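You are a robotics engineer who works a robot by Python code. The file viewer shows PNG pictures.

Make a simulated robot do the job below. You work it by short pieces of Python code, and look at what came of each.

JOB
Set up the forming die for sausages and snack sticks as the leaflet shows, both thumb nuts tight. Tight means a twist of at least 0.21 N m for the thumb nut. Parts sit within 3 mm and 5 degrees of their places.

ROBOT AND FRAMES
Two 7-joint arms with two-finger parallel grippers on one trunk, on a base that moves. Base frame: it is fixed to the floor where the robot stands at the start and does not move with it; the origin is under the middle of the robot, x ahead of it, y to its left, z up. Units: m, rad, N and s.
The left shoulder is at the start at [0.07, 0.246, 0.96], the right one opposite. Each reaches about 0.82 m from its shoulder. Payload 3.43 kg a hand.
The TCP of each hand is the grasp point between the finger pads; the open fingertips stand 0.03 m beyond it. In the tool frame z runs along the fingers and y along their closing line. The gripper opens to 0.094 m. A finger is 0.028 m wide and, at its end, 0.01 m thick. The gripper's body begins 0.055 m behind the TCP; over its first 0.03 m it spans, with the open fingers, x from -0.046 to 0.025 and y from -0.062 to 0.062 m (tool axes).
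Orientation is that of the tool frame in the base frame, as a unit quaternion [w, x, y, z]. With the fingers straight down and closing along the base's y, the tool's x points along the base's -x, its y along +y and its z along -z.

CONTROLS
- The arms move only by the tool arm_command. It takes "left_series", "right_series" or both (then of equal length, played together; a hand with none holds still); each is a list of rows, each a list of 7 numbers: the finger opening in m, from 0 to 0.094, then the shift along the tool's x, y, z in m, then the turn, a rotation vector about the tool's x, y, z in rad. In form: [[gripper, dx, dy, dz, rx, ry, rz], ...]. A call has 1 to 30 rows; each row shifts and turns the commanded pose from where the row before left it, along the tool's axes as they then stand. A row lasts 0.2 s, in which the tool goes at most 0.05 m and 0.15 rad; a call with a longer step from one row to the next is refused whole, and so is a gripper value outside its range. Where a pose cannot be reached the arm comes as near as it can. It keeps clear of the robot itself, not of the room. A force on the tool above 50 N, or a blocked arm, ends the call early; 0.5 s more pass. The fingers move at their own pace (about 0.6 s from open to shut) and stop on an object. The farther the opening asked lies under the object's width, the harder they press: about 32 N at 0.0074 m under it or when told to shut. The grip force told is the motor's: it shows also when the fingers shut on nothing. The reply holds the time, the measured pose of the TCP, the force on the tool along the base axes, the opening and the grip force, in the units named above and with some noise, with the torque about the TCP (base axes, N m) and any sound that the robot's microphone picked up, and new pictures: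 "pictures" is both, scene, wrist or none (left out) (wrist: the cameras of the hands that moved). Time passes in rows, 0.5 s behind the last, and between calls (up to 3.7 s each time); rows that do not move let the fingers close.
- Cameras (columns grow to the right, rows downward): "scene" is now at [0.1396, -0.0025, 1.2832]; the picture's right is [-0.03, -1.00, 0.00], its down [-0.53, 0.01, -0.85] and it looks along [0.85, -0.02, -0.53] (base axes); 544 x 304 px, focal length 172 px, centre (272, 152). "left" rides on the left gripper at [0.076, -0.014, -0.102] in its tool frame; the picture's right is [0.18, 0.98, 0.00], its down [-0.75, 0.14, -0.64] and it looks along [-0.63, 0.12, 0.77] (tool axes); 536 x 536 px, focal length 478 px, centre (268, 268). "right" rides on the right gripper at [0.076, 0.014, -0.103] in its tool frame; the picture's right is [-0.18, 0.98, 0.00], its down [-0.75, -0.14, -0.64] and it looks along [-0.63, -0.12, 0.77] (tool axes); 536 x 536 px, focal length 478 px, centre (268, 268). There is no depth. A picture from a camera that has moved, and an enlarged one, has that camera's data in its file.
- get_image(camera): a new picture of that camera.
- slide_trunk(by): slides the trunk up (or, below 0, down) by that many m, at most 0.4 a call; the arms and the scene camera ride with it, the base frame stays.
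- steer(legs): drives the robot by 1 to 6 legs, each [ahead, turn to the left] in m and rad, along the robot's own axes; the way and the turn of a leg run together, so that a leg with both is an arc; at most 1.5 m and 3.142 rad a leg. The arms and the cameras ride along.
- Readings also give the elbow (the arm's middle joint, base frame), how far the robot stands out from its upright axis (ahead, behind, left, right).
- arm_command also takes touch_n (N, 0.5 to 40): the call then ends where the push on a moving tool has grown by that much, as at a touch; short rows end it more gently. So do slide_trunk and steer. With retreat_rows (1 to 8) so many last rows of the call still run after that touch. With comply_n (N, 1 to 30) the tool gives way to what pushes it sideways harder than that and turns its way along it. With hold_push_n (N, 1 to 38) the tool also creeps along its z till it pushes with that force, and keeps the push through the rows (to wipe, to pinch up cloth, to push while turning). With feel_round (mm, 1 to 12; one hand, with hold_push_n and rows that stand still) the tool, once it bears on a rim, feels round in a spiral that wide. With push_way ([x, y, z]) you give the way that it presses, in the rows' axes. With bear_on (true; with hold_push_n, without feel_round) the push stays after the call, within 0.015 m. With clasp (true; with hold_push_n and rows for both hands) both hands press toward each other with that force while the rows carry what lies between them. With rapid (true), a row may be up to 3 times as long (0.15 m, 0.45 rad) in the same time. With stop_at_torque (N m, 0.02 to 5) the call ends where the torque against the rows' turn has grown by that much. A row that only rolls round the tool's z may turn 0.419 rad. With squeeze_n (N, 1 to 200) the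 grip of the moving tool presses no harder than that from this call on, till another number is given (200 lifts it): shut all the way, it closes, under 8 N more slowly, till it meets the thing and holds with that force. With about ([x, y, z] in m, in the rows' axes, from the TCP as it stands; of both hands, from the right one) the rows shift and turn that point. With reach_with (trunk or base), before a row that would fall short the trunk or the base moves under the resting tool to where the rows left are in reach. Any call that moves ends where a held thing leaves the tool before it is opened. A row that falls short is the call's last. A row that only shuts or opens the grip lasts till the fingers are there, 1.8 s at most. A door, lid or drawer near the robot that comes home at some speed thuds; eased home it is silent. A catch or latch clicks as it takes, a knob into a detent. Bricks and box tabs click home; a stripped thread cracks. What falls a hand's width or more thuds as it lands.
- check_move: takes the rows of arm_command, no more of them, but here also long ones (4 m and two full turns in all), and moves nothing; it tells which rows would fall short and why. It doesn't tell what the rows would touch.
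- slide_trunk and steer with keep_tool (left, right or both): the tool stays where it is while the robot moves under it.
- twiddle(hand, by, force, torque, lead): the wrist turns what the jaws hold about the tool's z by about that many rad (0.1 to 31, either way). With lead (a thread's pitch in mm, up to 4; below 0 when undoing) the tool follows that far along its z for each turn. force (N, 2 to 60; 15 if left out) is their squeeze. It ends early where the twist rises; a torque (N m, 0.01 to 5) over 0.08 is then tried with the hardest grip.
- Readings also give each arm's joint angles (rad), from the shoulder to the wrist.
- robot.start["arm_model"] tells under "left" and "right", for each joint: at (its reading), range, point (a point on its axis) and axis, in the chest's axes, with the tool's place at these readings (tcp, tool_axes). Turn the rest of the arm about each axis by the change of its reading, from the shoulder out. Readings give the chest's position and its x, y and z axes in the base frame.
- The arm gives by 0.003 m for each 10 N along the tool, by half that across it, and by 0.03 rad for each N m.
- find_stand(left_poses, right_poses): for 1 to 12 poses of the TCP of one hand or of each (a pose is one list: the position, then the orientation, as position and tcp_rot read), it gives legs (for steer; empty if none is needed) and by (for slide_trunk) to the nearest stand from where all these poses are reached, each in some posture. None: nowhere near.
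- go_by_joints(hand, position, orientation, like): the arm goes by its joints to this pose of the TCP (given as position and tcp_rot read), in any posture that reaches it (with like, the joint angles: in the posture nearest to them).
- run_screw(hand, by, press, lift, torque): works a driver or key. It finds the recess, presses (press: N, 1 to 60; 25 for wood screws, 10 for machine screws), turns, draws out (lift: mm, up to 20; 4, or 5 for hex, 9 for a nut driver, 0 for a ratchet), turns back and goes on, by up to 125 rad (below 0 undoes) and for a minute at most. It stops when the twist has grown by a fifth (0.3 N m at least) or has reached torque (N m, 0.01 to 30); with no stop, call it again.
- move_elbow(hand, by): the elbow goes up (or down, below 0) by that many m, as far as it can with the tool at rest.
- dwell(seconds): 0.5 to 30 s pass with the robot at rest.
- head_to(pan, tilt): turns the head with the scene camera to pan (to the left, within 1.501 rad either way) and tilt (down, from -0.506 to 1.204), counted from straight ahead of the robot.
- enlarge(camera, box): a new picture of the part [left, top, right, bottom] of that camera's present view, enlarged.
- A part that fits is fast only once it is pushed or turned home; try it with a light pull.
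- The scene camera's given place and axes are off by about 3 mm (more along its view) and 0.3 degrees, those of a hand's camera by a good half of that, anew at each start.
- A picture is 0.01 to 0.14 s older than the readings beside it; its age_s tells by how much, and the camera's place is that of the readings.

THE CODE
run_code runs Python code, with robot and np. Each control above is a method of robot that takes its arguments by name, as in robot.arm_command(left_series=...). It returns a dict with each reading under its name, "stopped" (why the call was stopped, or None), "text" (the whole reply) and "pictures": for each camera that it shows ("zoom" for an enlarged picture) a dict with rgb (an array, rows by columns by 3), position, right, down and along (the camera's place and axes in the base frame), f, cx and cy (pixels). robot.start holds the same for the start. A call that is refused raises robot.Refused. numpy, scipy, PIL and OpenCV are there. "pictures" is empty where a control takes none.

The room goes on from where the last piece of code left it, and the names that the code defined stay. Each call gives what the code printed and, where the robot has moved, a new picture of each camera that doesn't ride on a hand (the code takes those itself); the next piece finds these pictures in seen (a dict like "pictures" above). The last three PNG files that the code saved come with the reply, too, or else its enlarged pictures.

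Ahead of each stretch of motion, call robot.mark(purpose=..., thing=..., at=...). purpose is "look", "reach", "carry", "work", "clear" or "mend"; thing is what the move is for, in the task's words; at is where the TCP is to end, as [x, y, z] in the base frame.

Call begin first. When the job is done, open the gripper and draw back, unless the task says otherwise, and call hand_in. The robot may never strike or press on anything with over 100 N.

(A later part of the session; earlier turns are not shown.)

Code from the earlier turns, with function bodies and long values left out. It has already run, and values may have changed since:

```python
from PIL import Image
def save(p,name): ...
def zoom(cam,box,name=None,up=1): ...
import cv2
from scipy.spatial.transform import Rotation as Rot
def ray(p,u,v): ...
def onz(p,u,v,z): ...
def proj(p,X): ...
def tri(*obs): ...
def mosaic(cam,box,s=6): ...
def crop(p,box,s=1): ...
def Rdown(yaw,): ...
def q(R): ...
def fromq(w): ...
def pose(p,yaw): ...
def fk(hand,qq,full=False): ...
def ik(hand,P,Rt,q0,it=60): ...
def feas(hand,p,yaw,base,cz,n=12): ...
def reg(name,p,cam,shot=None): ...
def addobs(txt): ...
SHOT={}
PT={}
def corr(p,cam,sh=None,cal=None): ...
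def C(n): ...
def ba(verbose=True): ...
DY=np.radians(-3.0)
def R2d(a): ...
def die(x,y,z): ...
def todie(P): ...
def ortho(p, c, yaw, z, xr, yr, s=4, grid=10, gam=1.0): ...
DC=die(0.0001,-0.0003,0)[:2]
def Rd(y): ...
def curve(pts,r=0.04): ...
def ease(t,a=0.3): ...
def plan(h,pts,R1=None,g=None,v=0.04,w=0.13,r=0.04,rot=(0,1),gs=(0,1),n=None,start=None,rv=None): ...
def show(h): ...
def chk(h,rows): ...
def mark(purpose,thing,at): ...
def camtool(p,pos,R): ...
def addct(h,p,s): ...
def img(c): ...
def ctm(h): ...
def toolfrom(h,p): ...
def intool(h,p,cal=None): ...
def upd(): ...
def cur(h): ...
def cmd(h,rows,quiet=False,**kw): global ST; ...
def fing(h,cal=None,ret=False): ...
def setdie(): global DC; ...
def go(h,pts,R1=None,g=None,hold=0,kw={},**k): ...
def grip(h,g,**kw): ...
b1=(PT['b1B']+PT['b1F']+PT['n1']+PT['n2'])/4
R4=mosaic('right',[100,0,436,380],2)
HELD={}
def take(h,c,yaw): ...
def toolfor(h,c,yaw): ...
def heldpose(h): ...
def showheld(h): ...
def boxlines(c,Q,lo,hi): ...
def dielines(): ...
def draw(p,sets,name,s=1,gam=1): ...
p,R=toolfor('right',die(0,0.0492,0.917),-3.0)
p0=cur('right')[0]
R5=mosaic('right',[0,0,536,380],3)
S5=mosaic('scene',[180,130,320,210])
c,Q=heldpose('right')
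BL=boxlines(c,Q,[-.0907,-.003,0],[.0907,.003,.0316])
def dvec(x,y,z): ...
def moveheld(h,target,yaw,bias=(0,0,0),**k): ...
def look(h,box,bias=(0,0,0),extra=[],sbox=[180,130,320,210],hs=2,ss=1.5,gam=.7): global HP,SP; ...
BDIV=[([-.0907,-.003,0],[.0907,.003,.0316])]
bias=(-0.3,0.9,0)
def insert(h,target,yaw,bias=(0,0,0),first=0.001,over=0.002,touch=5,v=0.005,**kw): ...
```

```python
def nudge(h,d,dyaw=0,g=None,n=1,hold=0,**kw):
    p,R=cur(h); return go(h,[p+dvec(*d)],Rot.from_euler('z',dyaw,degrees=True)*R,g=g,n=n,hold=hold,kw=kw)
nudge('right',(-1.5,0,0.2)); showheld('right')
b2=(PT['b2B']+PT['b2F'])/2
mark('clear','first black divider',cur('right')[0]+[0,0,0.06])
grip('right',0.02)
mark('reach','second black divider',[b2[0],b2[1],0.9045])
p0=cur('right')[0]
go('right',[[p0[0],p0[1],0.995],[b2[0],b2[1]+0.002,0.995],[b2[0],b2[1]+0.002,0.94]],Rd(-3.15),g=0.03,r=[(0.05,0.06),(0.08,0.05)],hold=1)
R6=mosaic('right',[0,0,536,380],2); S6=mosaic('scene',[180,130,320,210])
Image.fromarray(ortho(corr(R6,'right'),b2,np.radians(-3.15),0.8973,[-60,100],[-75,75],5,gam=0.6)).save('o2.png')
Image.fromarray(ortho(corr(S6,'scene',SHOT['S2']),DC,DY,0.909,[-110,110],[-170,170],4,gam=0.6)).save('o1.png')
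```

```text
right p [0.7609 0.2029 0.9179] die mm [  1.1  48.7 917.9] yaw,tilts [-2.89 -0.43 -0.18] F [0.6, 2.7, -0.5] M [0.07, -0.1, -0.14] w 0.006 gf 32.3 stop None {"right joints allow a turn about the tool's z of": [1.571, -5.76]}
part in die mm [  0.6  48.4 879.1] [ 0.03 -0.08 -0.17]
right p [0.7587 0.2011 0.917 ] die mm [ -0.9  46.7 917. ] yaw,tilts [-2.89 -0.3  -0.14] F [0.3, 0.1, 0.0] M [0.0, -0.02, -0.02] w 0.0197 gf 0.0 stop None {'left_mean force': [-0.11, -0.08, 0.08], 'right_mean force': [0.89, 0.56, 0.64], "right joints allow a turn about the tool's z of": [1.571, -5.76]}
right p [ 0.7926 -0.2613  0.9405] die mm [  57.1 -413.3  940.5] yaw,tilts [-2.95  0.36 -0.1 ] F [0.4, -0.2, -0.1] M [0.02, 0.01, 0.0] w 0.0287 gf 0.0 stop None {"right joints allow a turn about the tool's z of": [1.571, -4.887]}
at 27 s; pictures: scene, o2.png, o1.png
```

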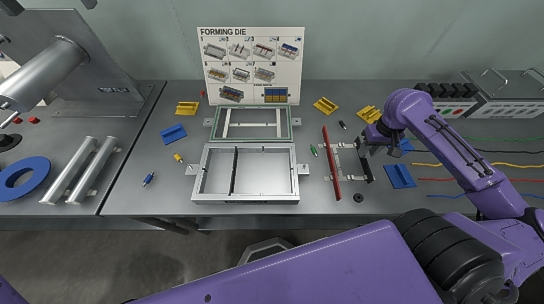

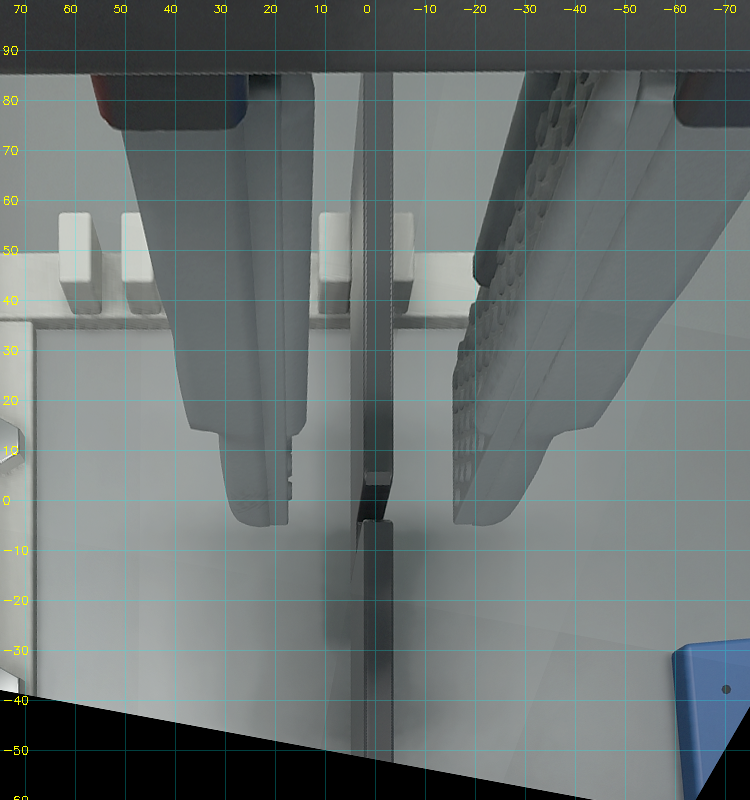

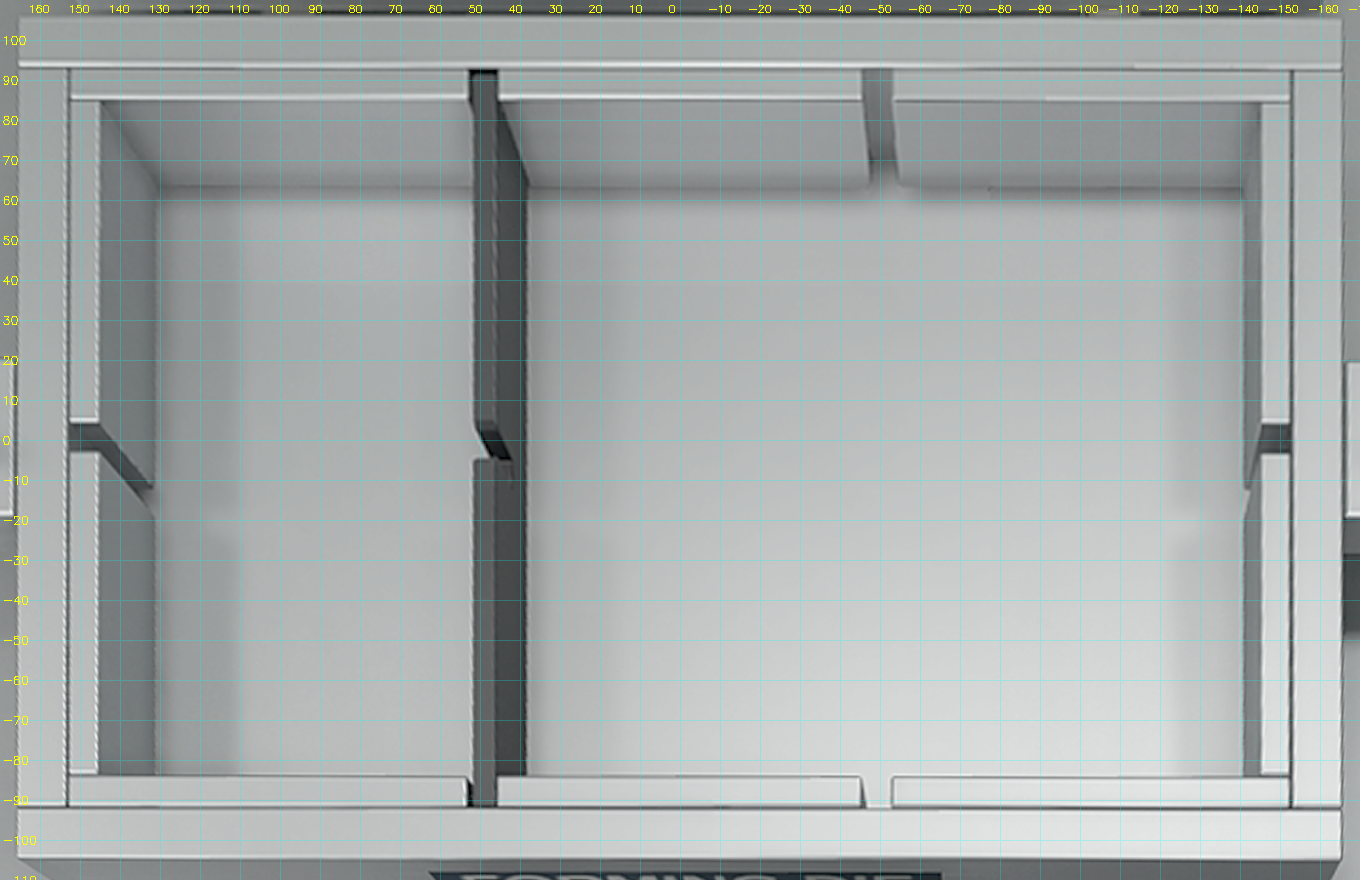

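```python
b2c=b2+dvec(0.7,-0.5,0)
go('right',[[b2c[0],b2c[1],0.9045]],Rd(-3.15),g=0.018,v=0.015)
grip('right',0.0)
take('right',[b2c[0],b2c[1],0.8657],-3.15)
t,Q=HELD['right'];t[1]=-0.0002
e=(Rd(0)*Q).as_euler('zyx',degrees=True);print(e)
HELD['right']=(t,Rd(0).inv()*Rot.from_euler('zyx',[0,e[1],0],degrees=True))
p,R=toolfor('right',die(0,-0.0492,0.916),-3.0); p0=cur('right')[0]
mark('carry','second black divider',toolfor('right',die(0,-0.0492,0.877),-3.0)[0])
p=p-dvec(0.5,2,0)
go('right',[[p0[0],p0[1],1.005],[p[0],p[1],1.005],p],R,r=[(0.06,0.06),(0.06,0.04)],hold=1)
showheld('right')
look('right',BDIV,hs=3,ss=2)
```

```text
right p [ 0.7893 -0.2617  0.9034] die mm [  53.9 -413.8  903.4] yaw,tilts [-2.87 -0.22 -0.1 ] F [0.0, -0.1, -0.2] M [0.03, 0.01, 0.0] w 0.0197 gf 0.1 stop None {"right joints allow a turn about the tool's z of": [1.571, -4.712]}
right p [ 0.7894 -0.2634  0.9044] die mm [  54.1 -415.6  904.4] yaw,tilts [-3.16 -0.21  0.02] F [-1.2, -2.0, 1.3] M [-0.1, -0.02, 0.01] w 0.0058 gf 32.3 stop None {'left_mean force': [0.2, -0.1, 0.04], 'right_mean force': [-0.04, -1.24, 0.73], "right joints allow a turn about the tool's z of": [1.571, -4.712]}
held [-0.0009 -0.0005  0.0387]
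[ 0.0072  0.2073 -0.0332]
right p [0.7555 0.1055 0.9562] die mm [  0.9 -49.  956.2] yaw,tilts [-3.08 -0.23  0.29] F [0.5, 1.0, -1.2] M [0.02, 0.02, 0.03] w 0.0058 gf 32.1 stop None {"right joints allow a turn about the tool's z of": [2.094, -5.934]}
part in die mm [  1.9 -48.9 917.5] [-0.08 -0.    0.31]
at 33 s; pictures: scene, h.png, s.png
```

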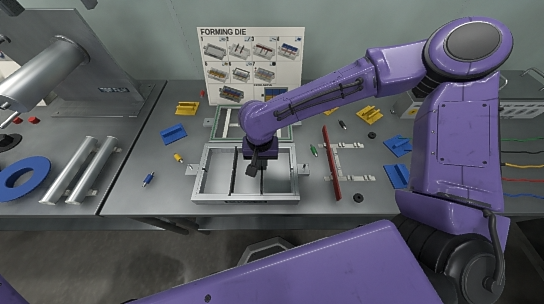

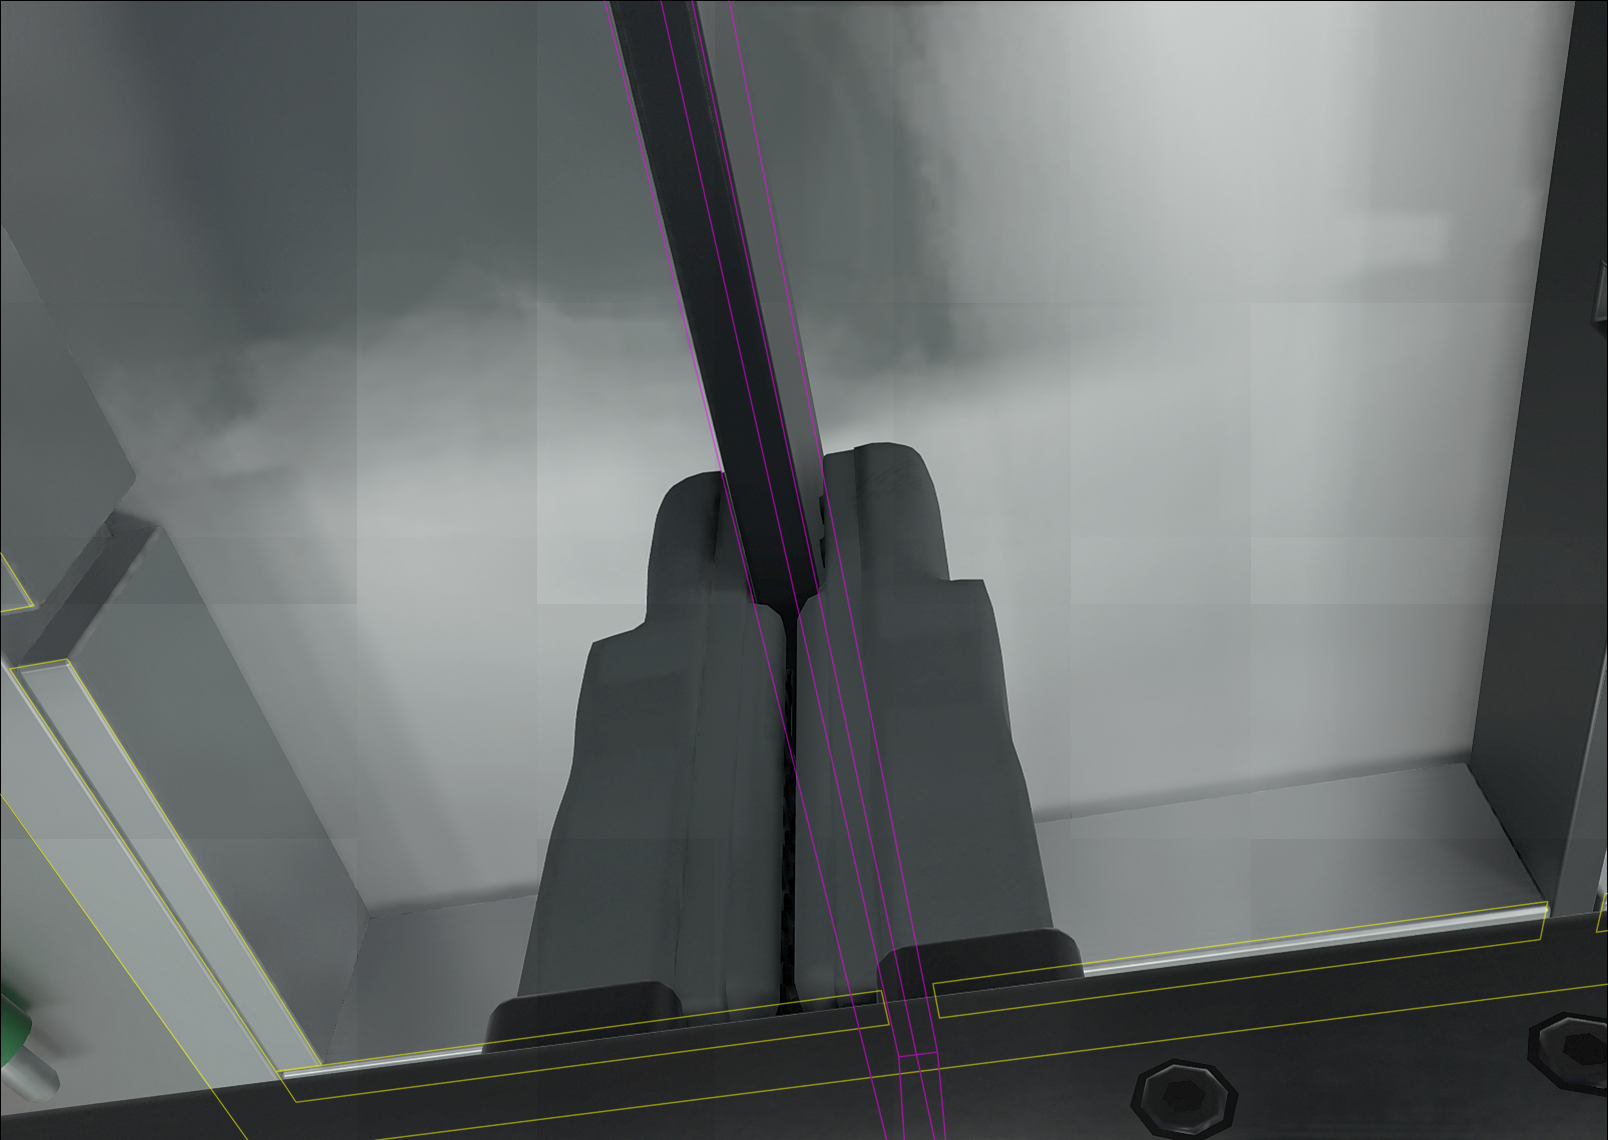

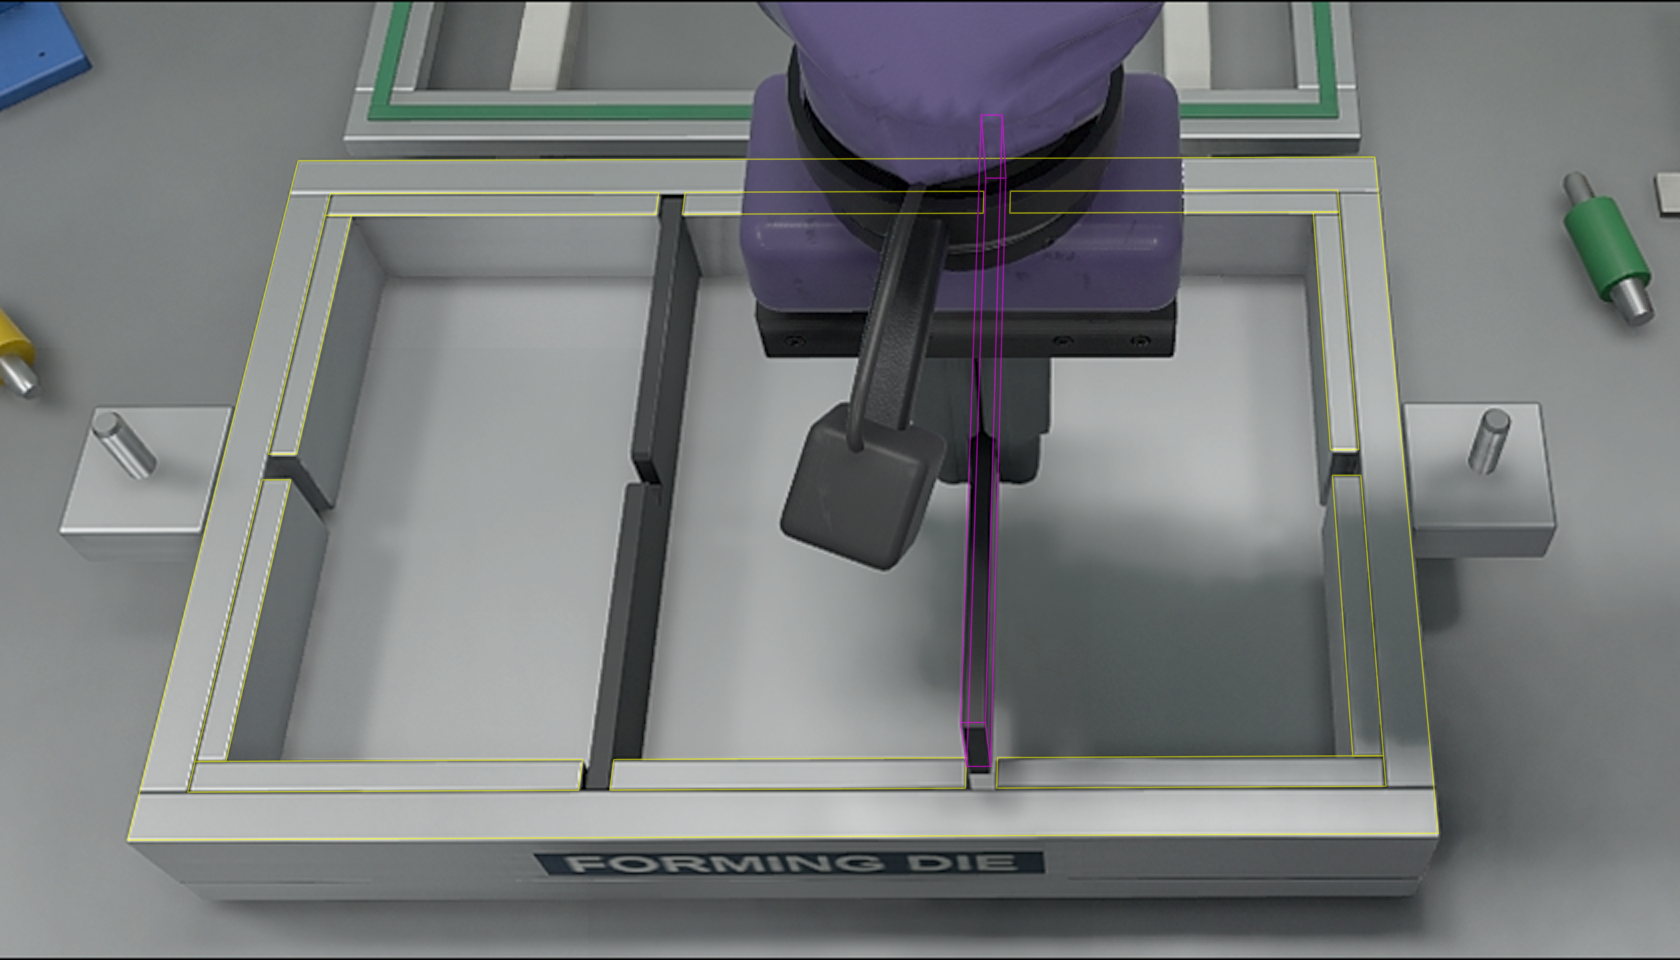

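```python
bias=(-1.0,0.1,0)
insert('right',die(-0.0002,-0.0492,0.877),-3.0,bias,first=0.002)
look('right',BDIV,bias)
import os; os.remove('h.png')
```

```text
right p [0.7539 0.1045 0.9174] die mm [ -0.7 -50.  917.4] yaw,tilts [-3.08 -0.16 -0.22] F [-0.3, 1.0, 1.3] M [0.02, 0.03, -0.02] w 0.0058 gf 32.0 stop stopped in row 13 (right hand): the force on the tool changed by as much as was asked; the commanded pose now lies on the row's line, as far along as the tool got {"right joints allow a turn about the tool's z of": [2.094, -5.76], 'stopped in row 13 (right hand)': "the force on the tool changed by as much as was asked; the commanded pose now lies on the row's line, as far along as the tool got"}
part in die mm [  0.3 -50.3 878.7] [-0.08  0.04 -0.21]
at 36 s; pictures: scene, s.png
```

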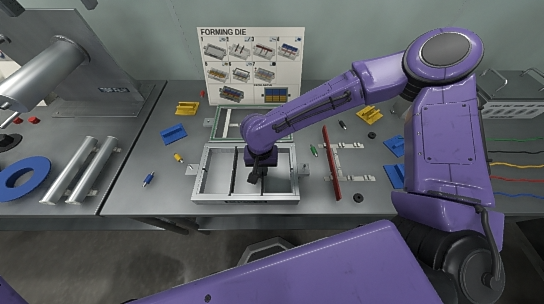

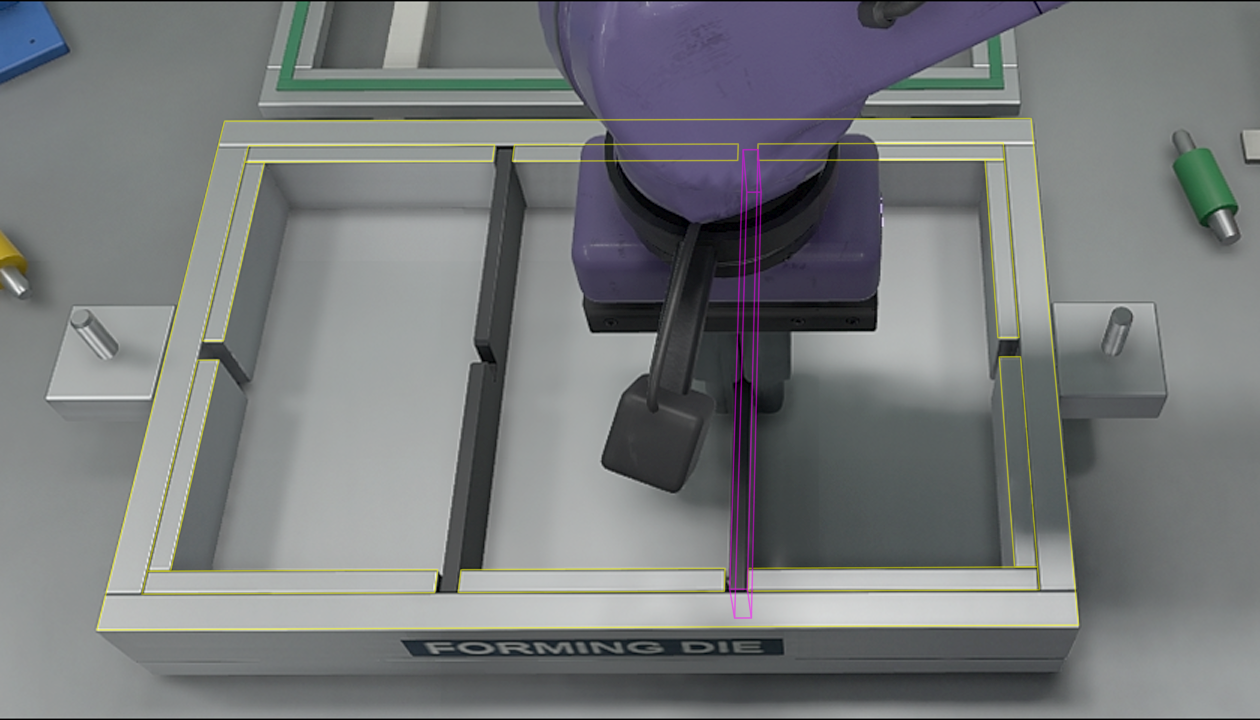

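```python
rc=(PT['redB']+PT['redF'])/2
mark('clear','second black divider',cur('right')[0]+[0,0,0.06])
grip('right',0.02)
mark('reach','red divider',[rc[0],rc[1],0.9045])
p0=cur('right')[0]
go('right',[[p0[0],p0[1],0.995],[rc[0],rc[1],0.995],[rc[0],rc[1],0.94]],Rd(-3.1),g=0.03,r=[(0.05,0.06),(0.06,0.05)],hold=1)
R7=mosaic('right',[0,0,536,380],2); S7=mosaic('scene',[180,115,360,210])
Image.fromarray(ortho(corr(R7,'right'),rc,np.radians(-3.1),0.8975,[-60,100],[-75,75],5,gam=0.6)).save('o2.png')
Image.fromarray(ortho(corr(S7,'scene',SHOT['S2']),DC,DY,0.909,[-110,110],[-170,170],4,gam=0.6)).save('o1.png')
def crosses(names,s=0.002): return [(PT[n]-d,PT[n]+d) for n in names for d in (np.array([s,0,0]),np.array([0,s,0]))]
Qr=Rot.from_euler('z',-3.1,degrees=True);cr=np.r_[rc[:2],0.8657]
RDIV=[([-.1507,-.003,0],[.1507,.003,.0318]),([.0452,-.003,0],[.0532,.003,.017]),([-.0532,-.003,0],[-.0452,.003,.017])]
draw(corr(R7,'right'),[(crosses(['boltF','boltB','rackBL']),(255,255,0)),(sum([boxlines(cr,Qr,*b) for b in RDIV],[]),(0,255,255))],'h.png',1.3,gam=.7);
```

```text
right p [0.7536 0.1039 0.9166] die mm [ -0.9 -50.6 916.6] yaw,tilts [-3.08 -0.18 -0.28] F [0.4, -0.7, -0.4] M [-0.02, 0.02, 0.03] w 0.0207 gf 0.1 stop None {'left_mean force': [0.23, 0.06, 0.09], 'right_mean force': [0.31, 0.36, -0.15], "right joints allow a turn about the tool's z of": [2.094, -5.76]}
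right p [ 0.7956 -0.1438  0.9404] die mm [  54.  -295.8  940.4] yaw,tilts [-2.95 -0.01 -0.16] F [0.5, -0.9, 0.3] M [0.01, 0.0, -0.02] w 0.0296 gf 0.1 stop None {"right joints allow a turn about the tool's z of": [1.396, -4.538]}
at 39 s; pictures: scene, o2.png, o1.png, h.png
```

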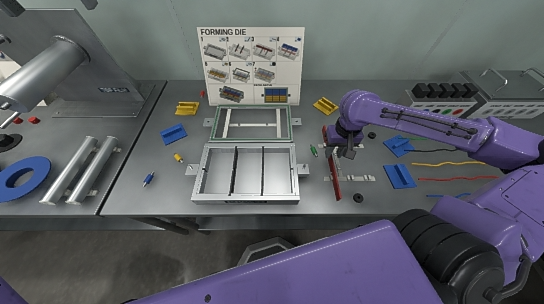

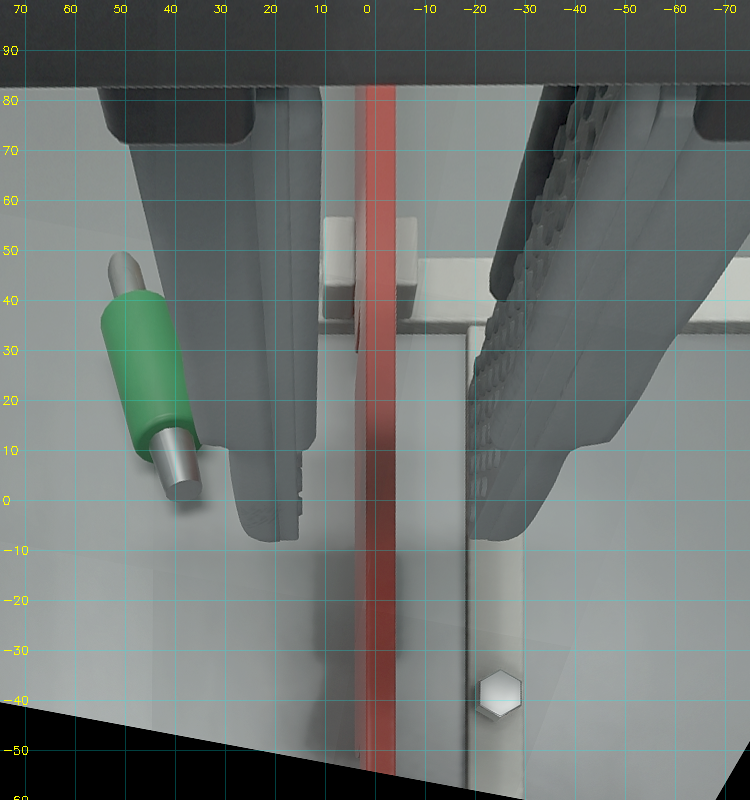

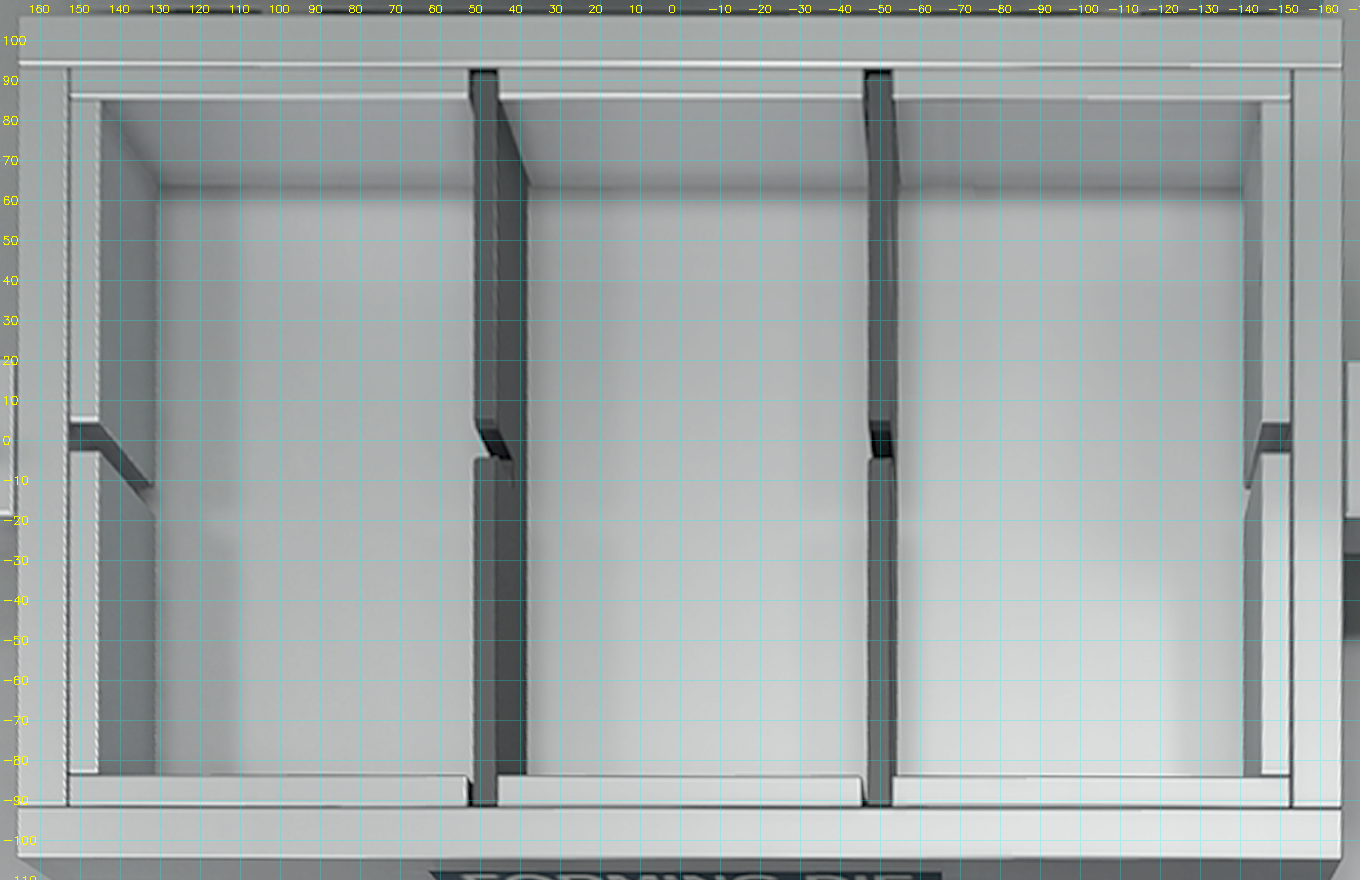

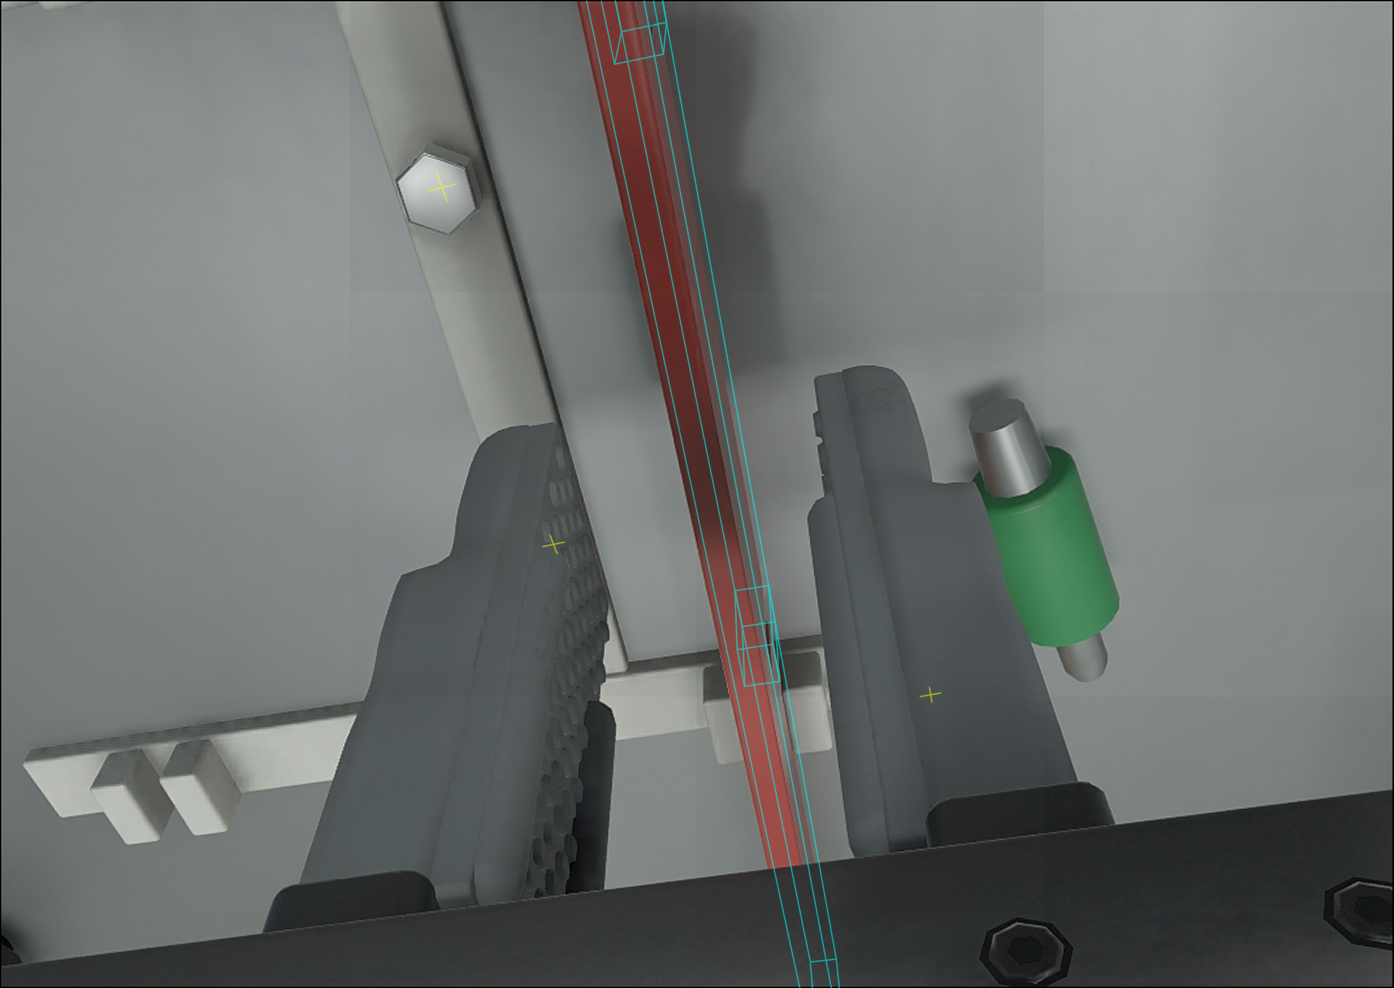

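```python
rcc=rc+dvec(0.7,-1.1,0)
go('right',[[rcc[0],rcc[1]-0.0005,0.9045]],Rd(-3.1),g=0.018,v=0.015)
grip('right',0.0)
def take_sq(h,c,yaw):
    take(h,c,yaw); t,Q=HELD[h]; t[1]=-0.0002 if h=='right' else 0
    e=(Rd(0)*Q).as_euler('zyx',degrees=True);print(e)
    HELD[h]=(t,Rd(0).inv()*Rot.from_euler('zyx',[0,e[1],0],degrees=True))
take_sq('right',[rcc[0],rcc[1],0.8657],-3.1)
p,R=toolfor('right',die(0,0,0.917),87.0); p0=cur('right')[0]
mark('carry','red divider',toolfor('right',die(0,0,0.877),87.0)[0])
p=p-dvec(0.5,1.5,0)
rows=plan('right',[[p0[0],p0[1],1.01],[p[0],p[1],1.01],p],R,r=[(0.05,0.05),(0.05,0.04)],rot=(0.14,0.94));print(len(rows));chk('right',rows)
cmd('right',rows+[[0]*7]);showheld('right')
look('right',RDIV,hs=2,ss=2)
```

```text
right p [ 0.7957 -0.145   0.904 ] die mm [  54.1 -297.   904. ] yaw,tilts [-2.98  0.08  0.43] F [-0.1, 0.6, 0.3] M [-0.01, -0.01, 0.01] w 0.0199 gf 0.1 stop None {"right joints allow a turn about the tool's z of": [1.396, -4.538]}
right p [ 0.7963 -0.1444  0.9061] die mm [  54.7 -296.3  906.1] yaw,tilts [-3.13  0.03  0.66] F [-0.4, 3.9, 0.3] M [0.06, -0.01, -0.09] w 0.0055 gf 32.2 stop None {'left_mean force': [-0.25, 0.18, -0.02], 'right_mean force': [0.31, 2.4, -0.06], "right joints allow a turn about the tool's z of": [1.396, -4.538]}
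held [-0.0005 -0.0007  0.0403]
[ 0.0245 -0.0686 -0.6601]
26
every row is in reach
right p [0.7575 0.1519 0.9526] die mm [  0.4  -2.5 952.6] yaw,tilts [86.77 -0.01 -0.64] F [-0.8, 0.5, -2.0] M [0.01, 0.0, 0.01] w 0.0055 gf 32.0 stop None {"right joints allow a turn about the tool's z of": [3.316, -4.363]}
part in die mm [  0.7  -2.4 912.2] [89.77 -0.04 -0.57]
at 47 s; pictures: scene, h.png, s.png
```

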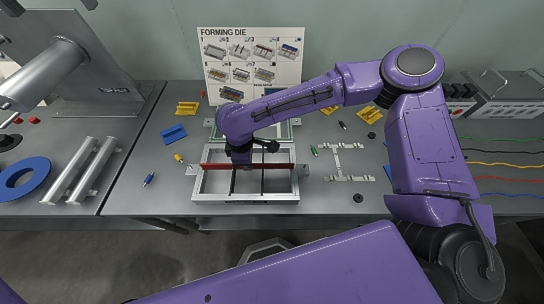

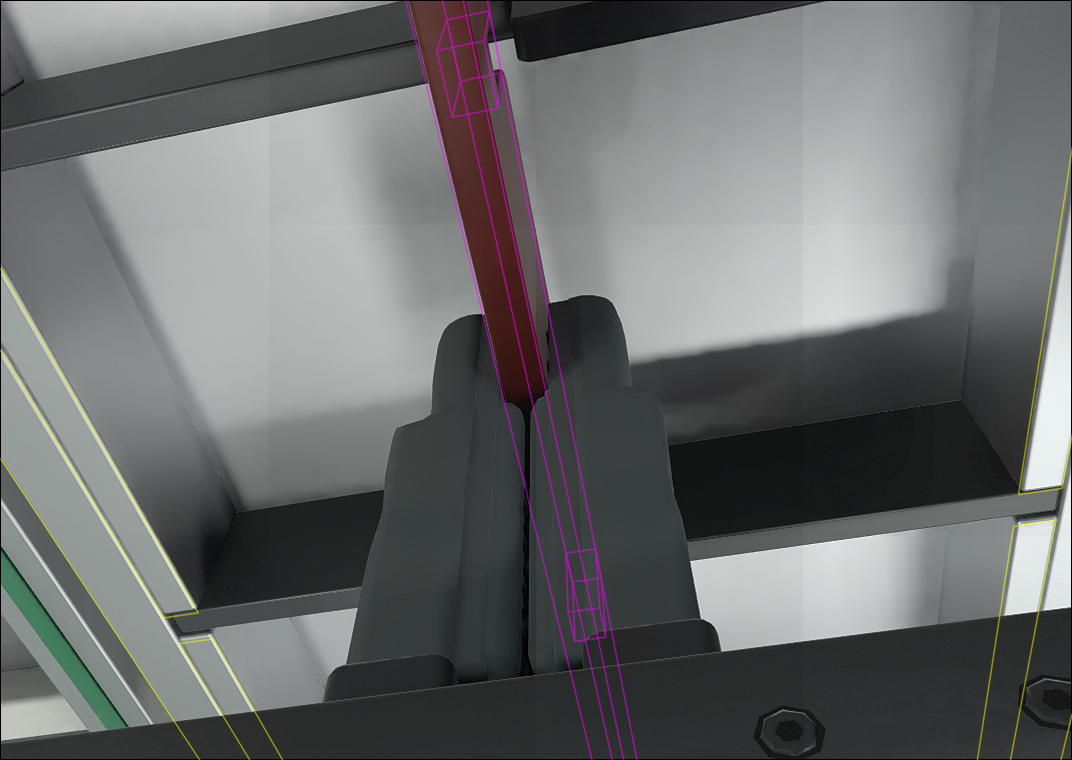

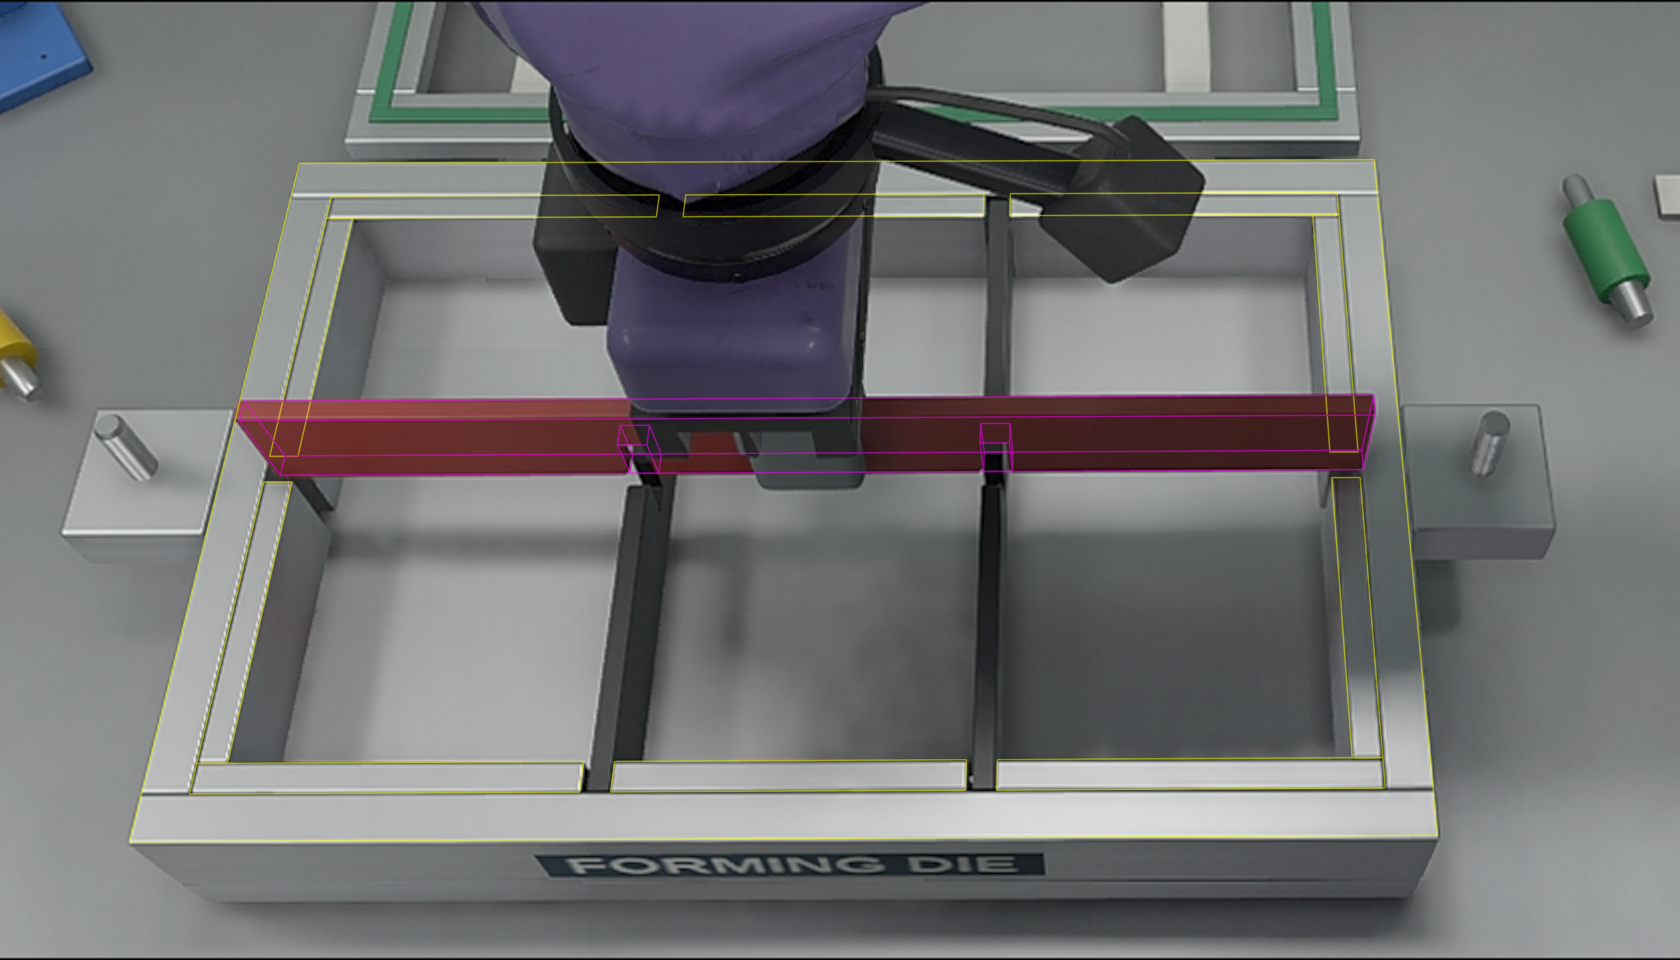

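```python
bias=(0,0.2,0)
moveheld('right',die(0,0,0.9125),87.0,bias,n=1,hold=1)
look('right',RDIV,bias,hs=2,ss=2);os.remove('h.png')
```

```text
right p [0.7576 0.1556 0.9529] die mm [  0.4   1.2 952.9] yaw,tilts [87.31 -0.06 -0.04] F [-0.5, 0.7, -1.9] M [0.01, -0.02, 0.01] w 0.0055 gf 31.5 stop None {"right joints allow a turn about the tool's z of": [3.491, -4.363]}
part in die mm [  0.6   1.7 912.6] [90.31 -0.06  0.03]
at 47 s; pictures: scene, s.png
```

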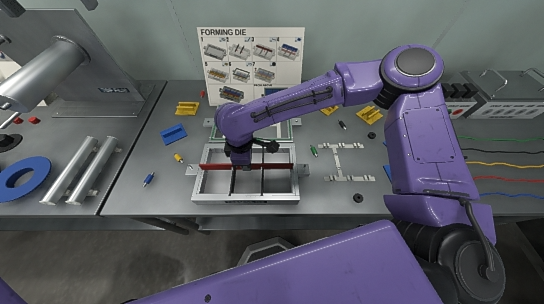

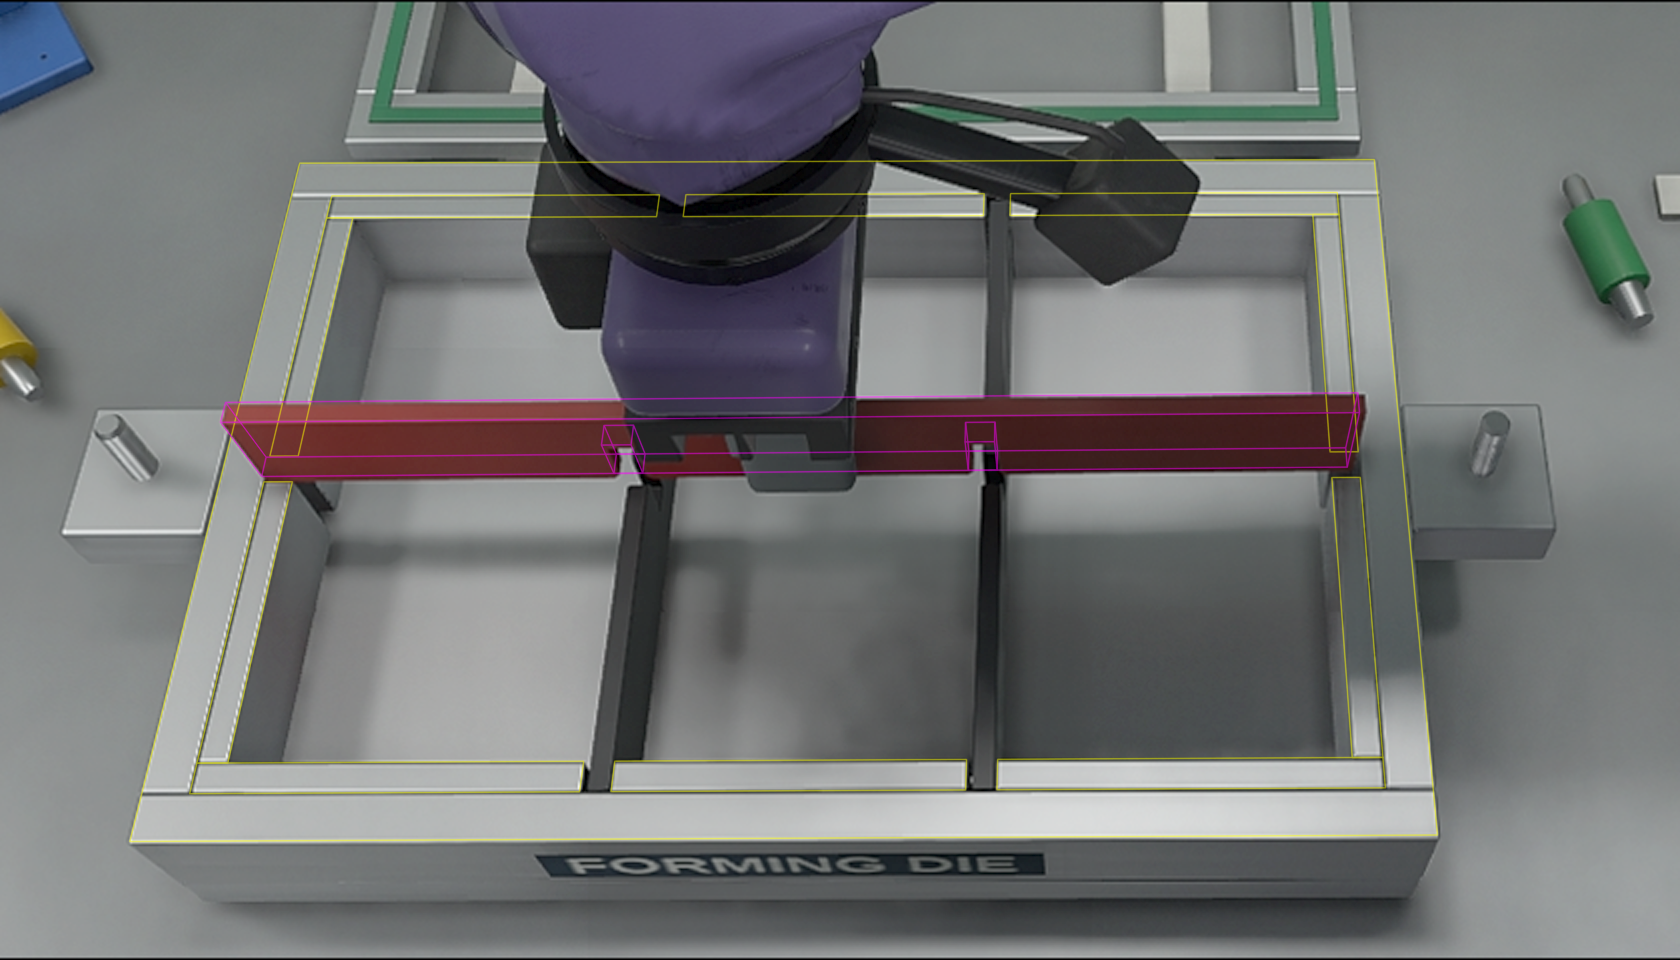

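```python
def down(h,d,dyaw,depth,first=0.0005,touch=6,v=0.005,tilt=None,**kw):
    p0,R0=cur(h);R=Rot.from_euler('z',dyaw,degrees=True)*R0
    if tilt is not None: R=Rot.from_rotvec(np.radians(dvec(tilt[0],tilt[1],0)*1000))*R
    p1=p0+dvec(d[0],d[1],-first*1000)
    rows=plan(h,[p1],R,v=0.004)+plan(h,[p0+dvec(d[0],d[1],-depth*1000)],R,v=v,start=(p1,R))
    cmd(h,rows,touch_n=touch,**kw);showheld(h)
down('right',(0.4,-0.9),-0.15,0.038)
look('right',RDIV,bias,hs=2,ss=2);os.remove('h.png')
```

```text
right p [0.7565 0.1533 0.919 ] die mm [ -0.6  -1.2 919. ] yaw,tilts [87.   -0.02  0.02] F [1.2, -0.6, 3.1] M [-0.3, 0.03, -0.06] w 0.0055 gf 31.9 stop None {"right joints allow a turn about the tool's z of": [3.316, -4.189]}
part in die mm [ -0.4  -0.6 878.6] [90.   -0.02  0.09]
at 50 s; pictures: scene, s.png
```

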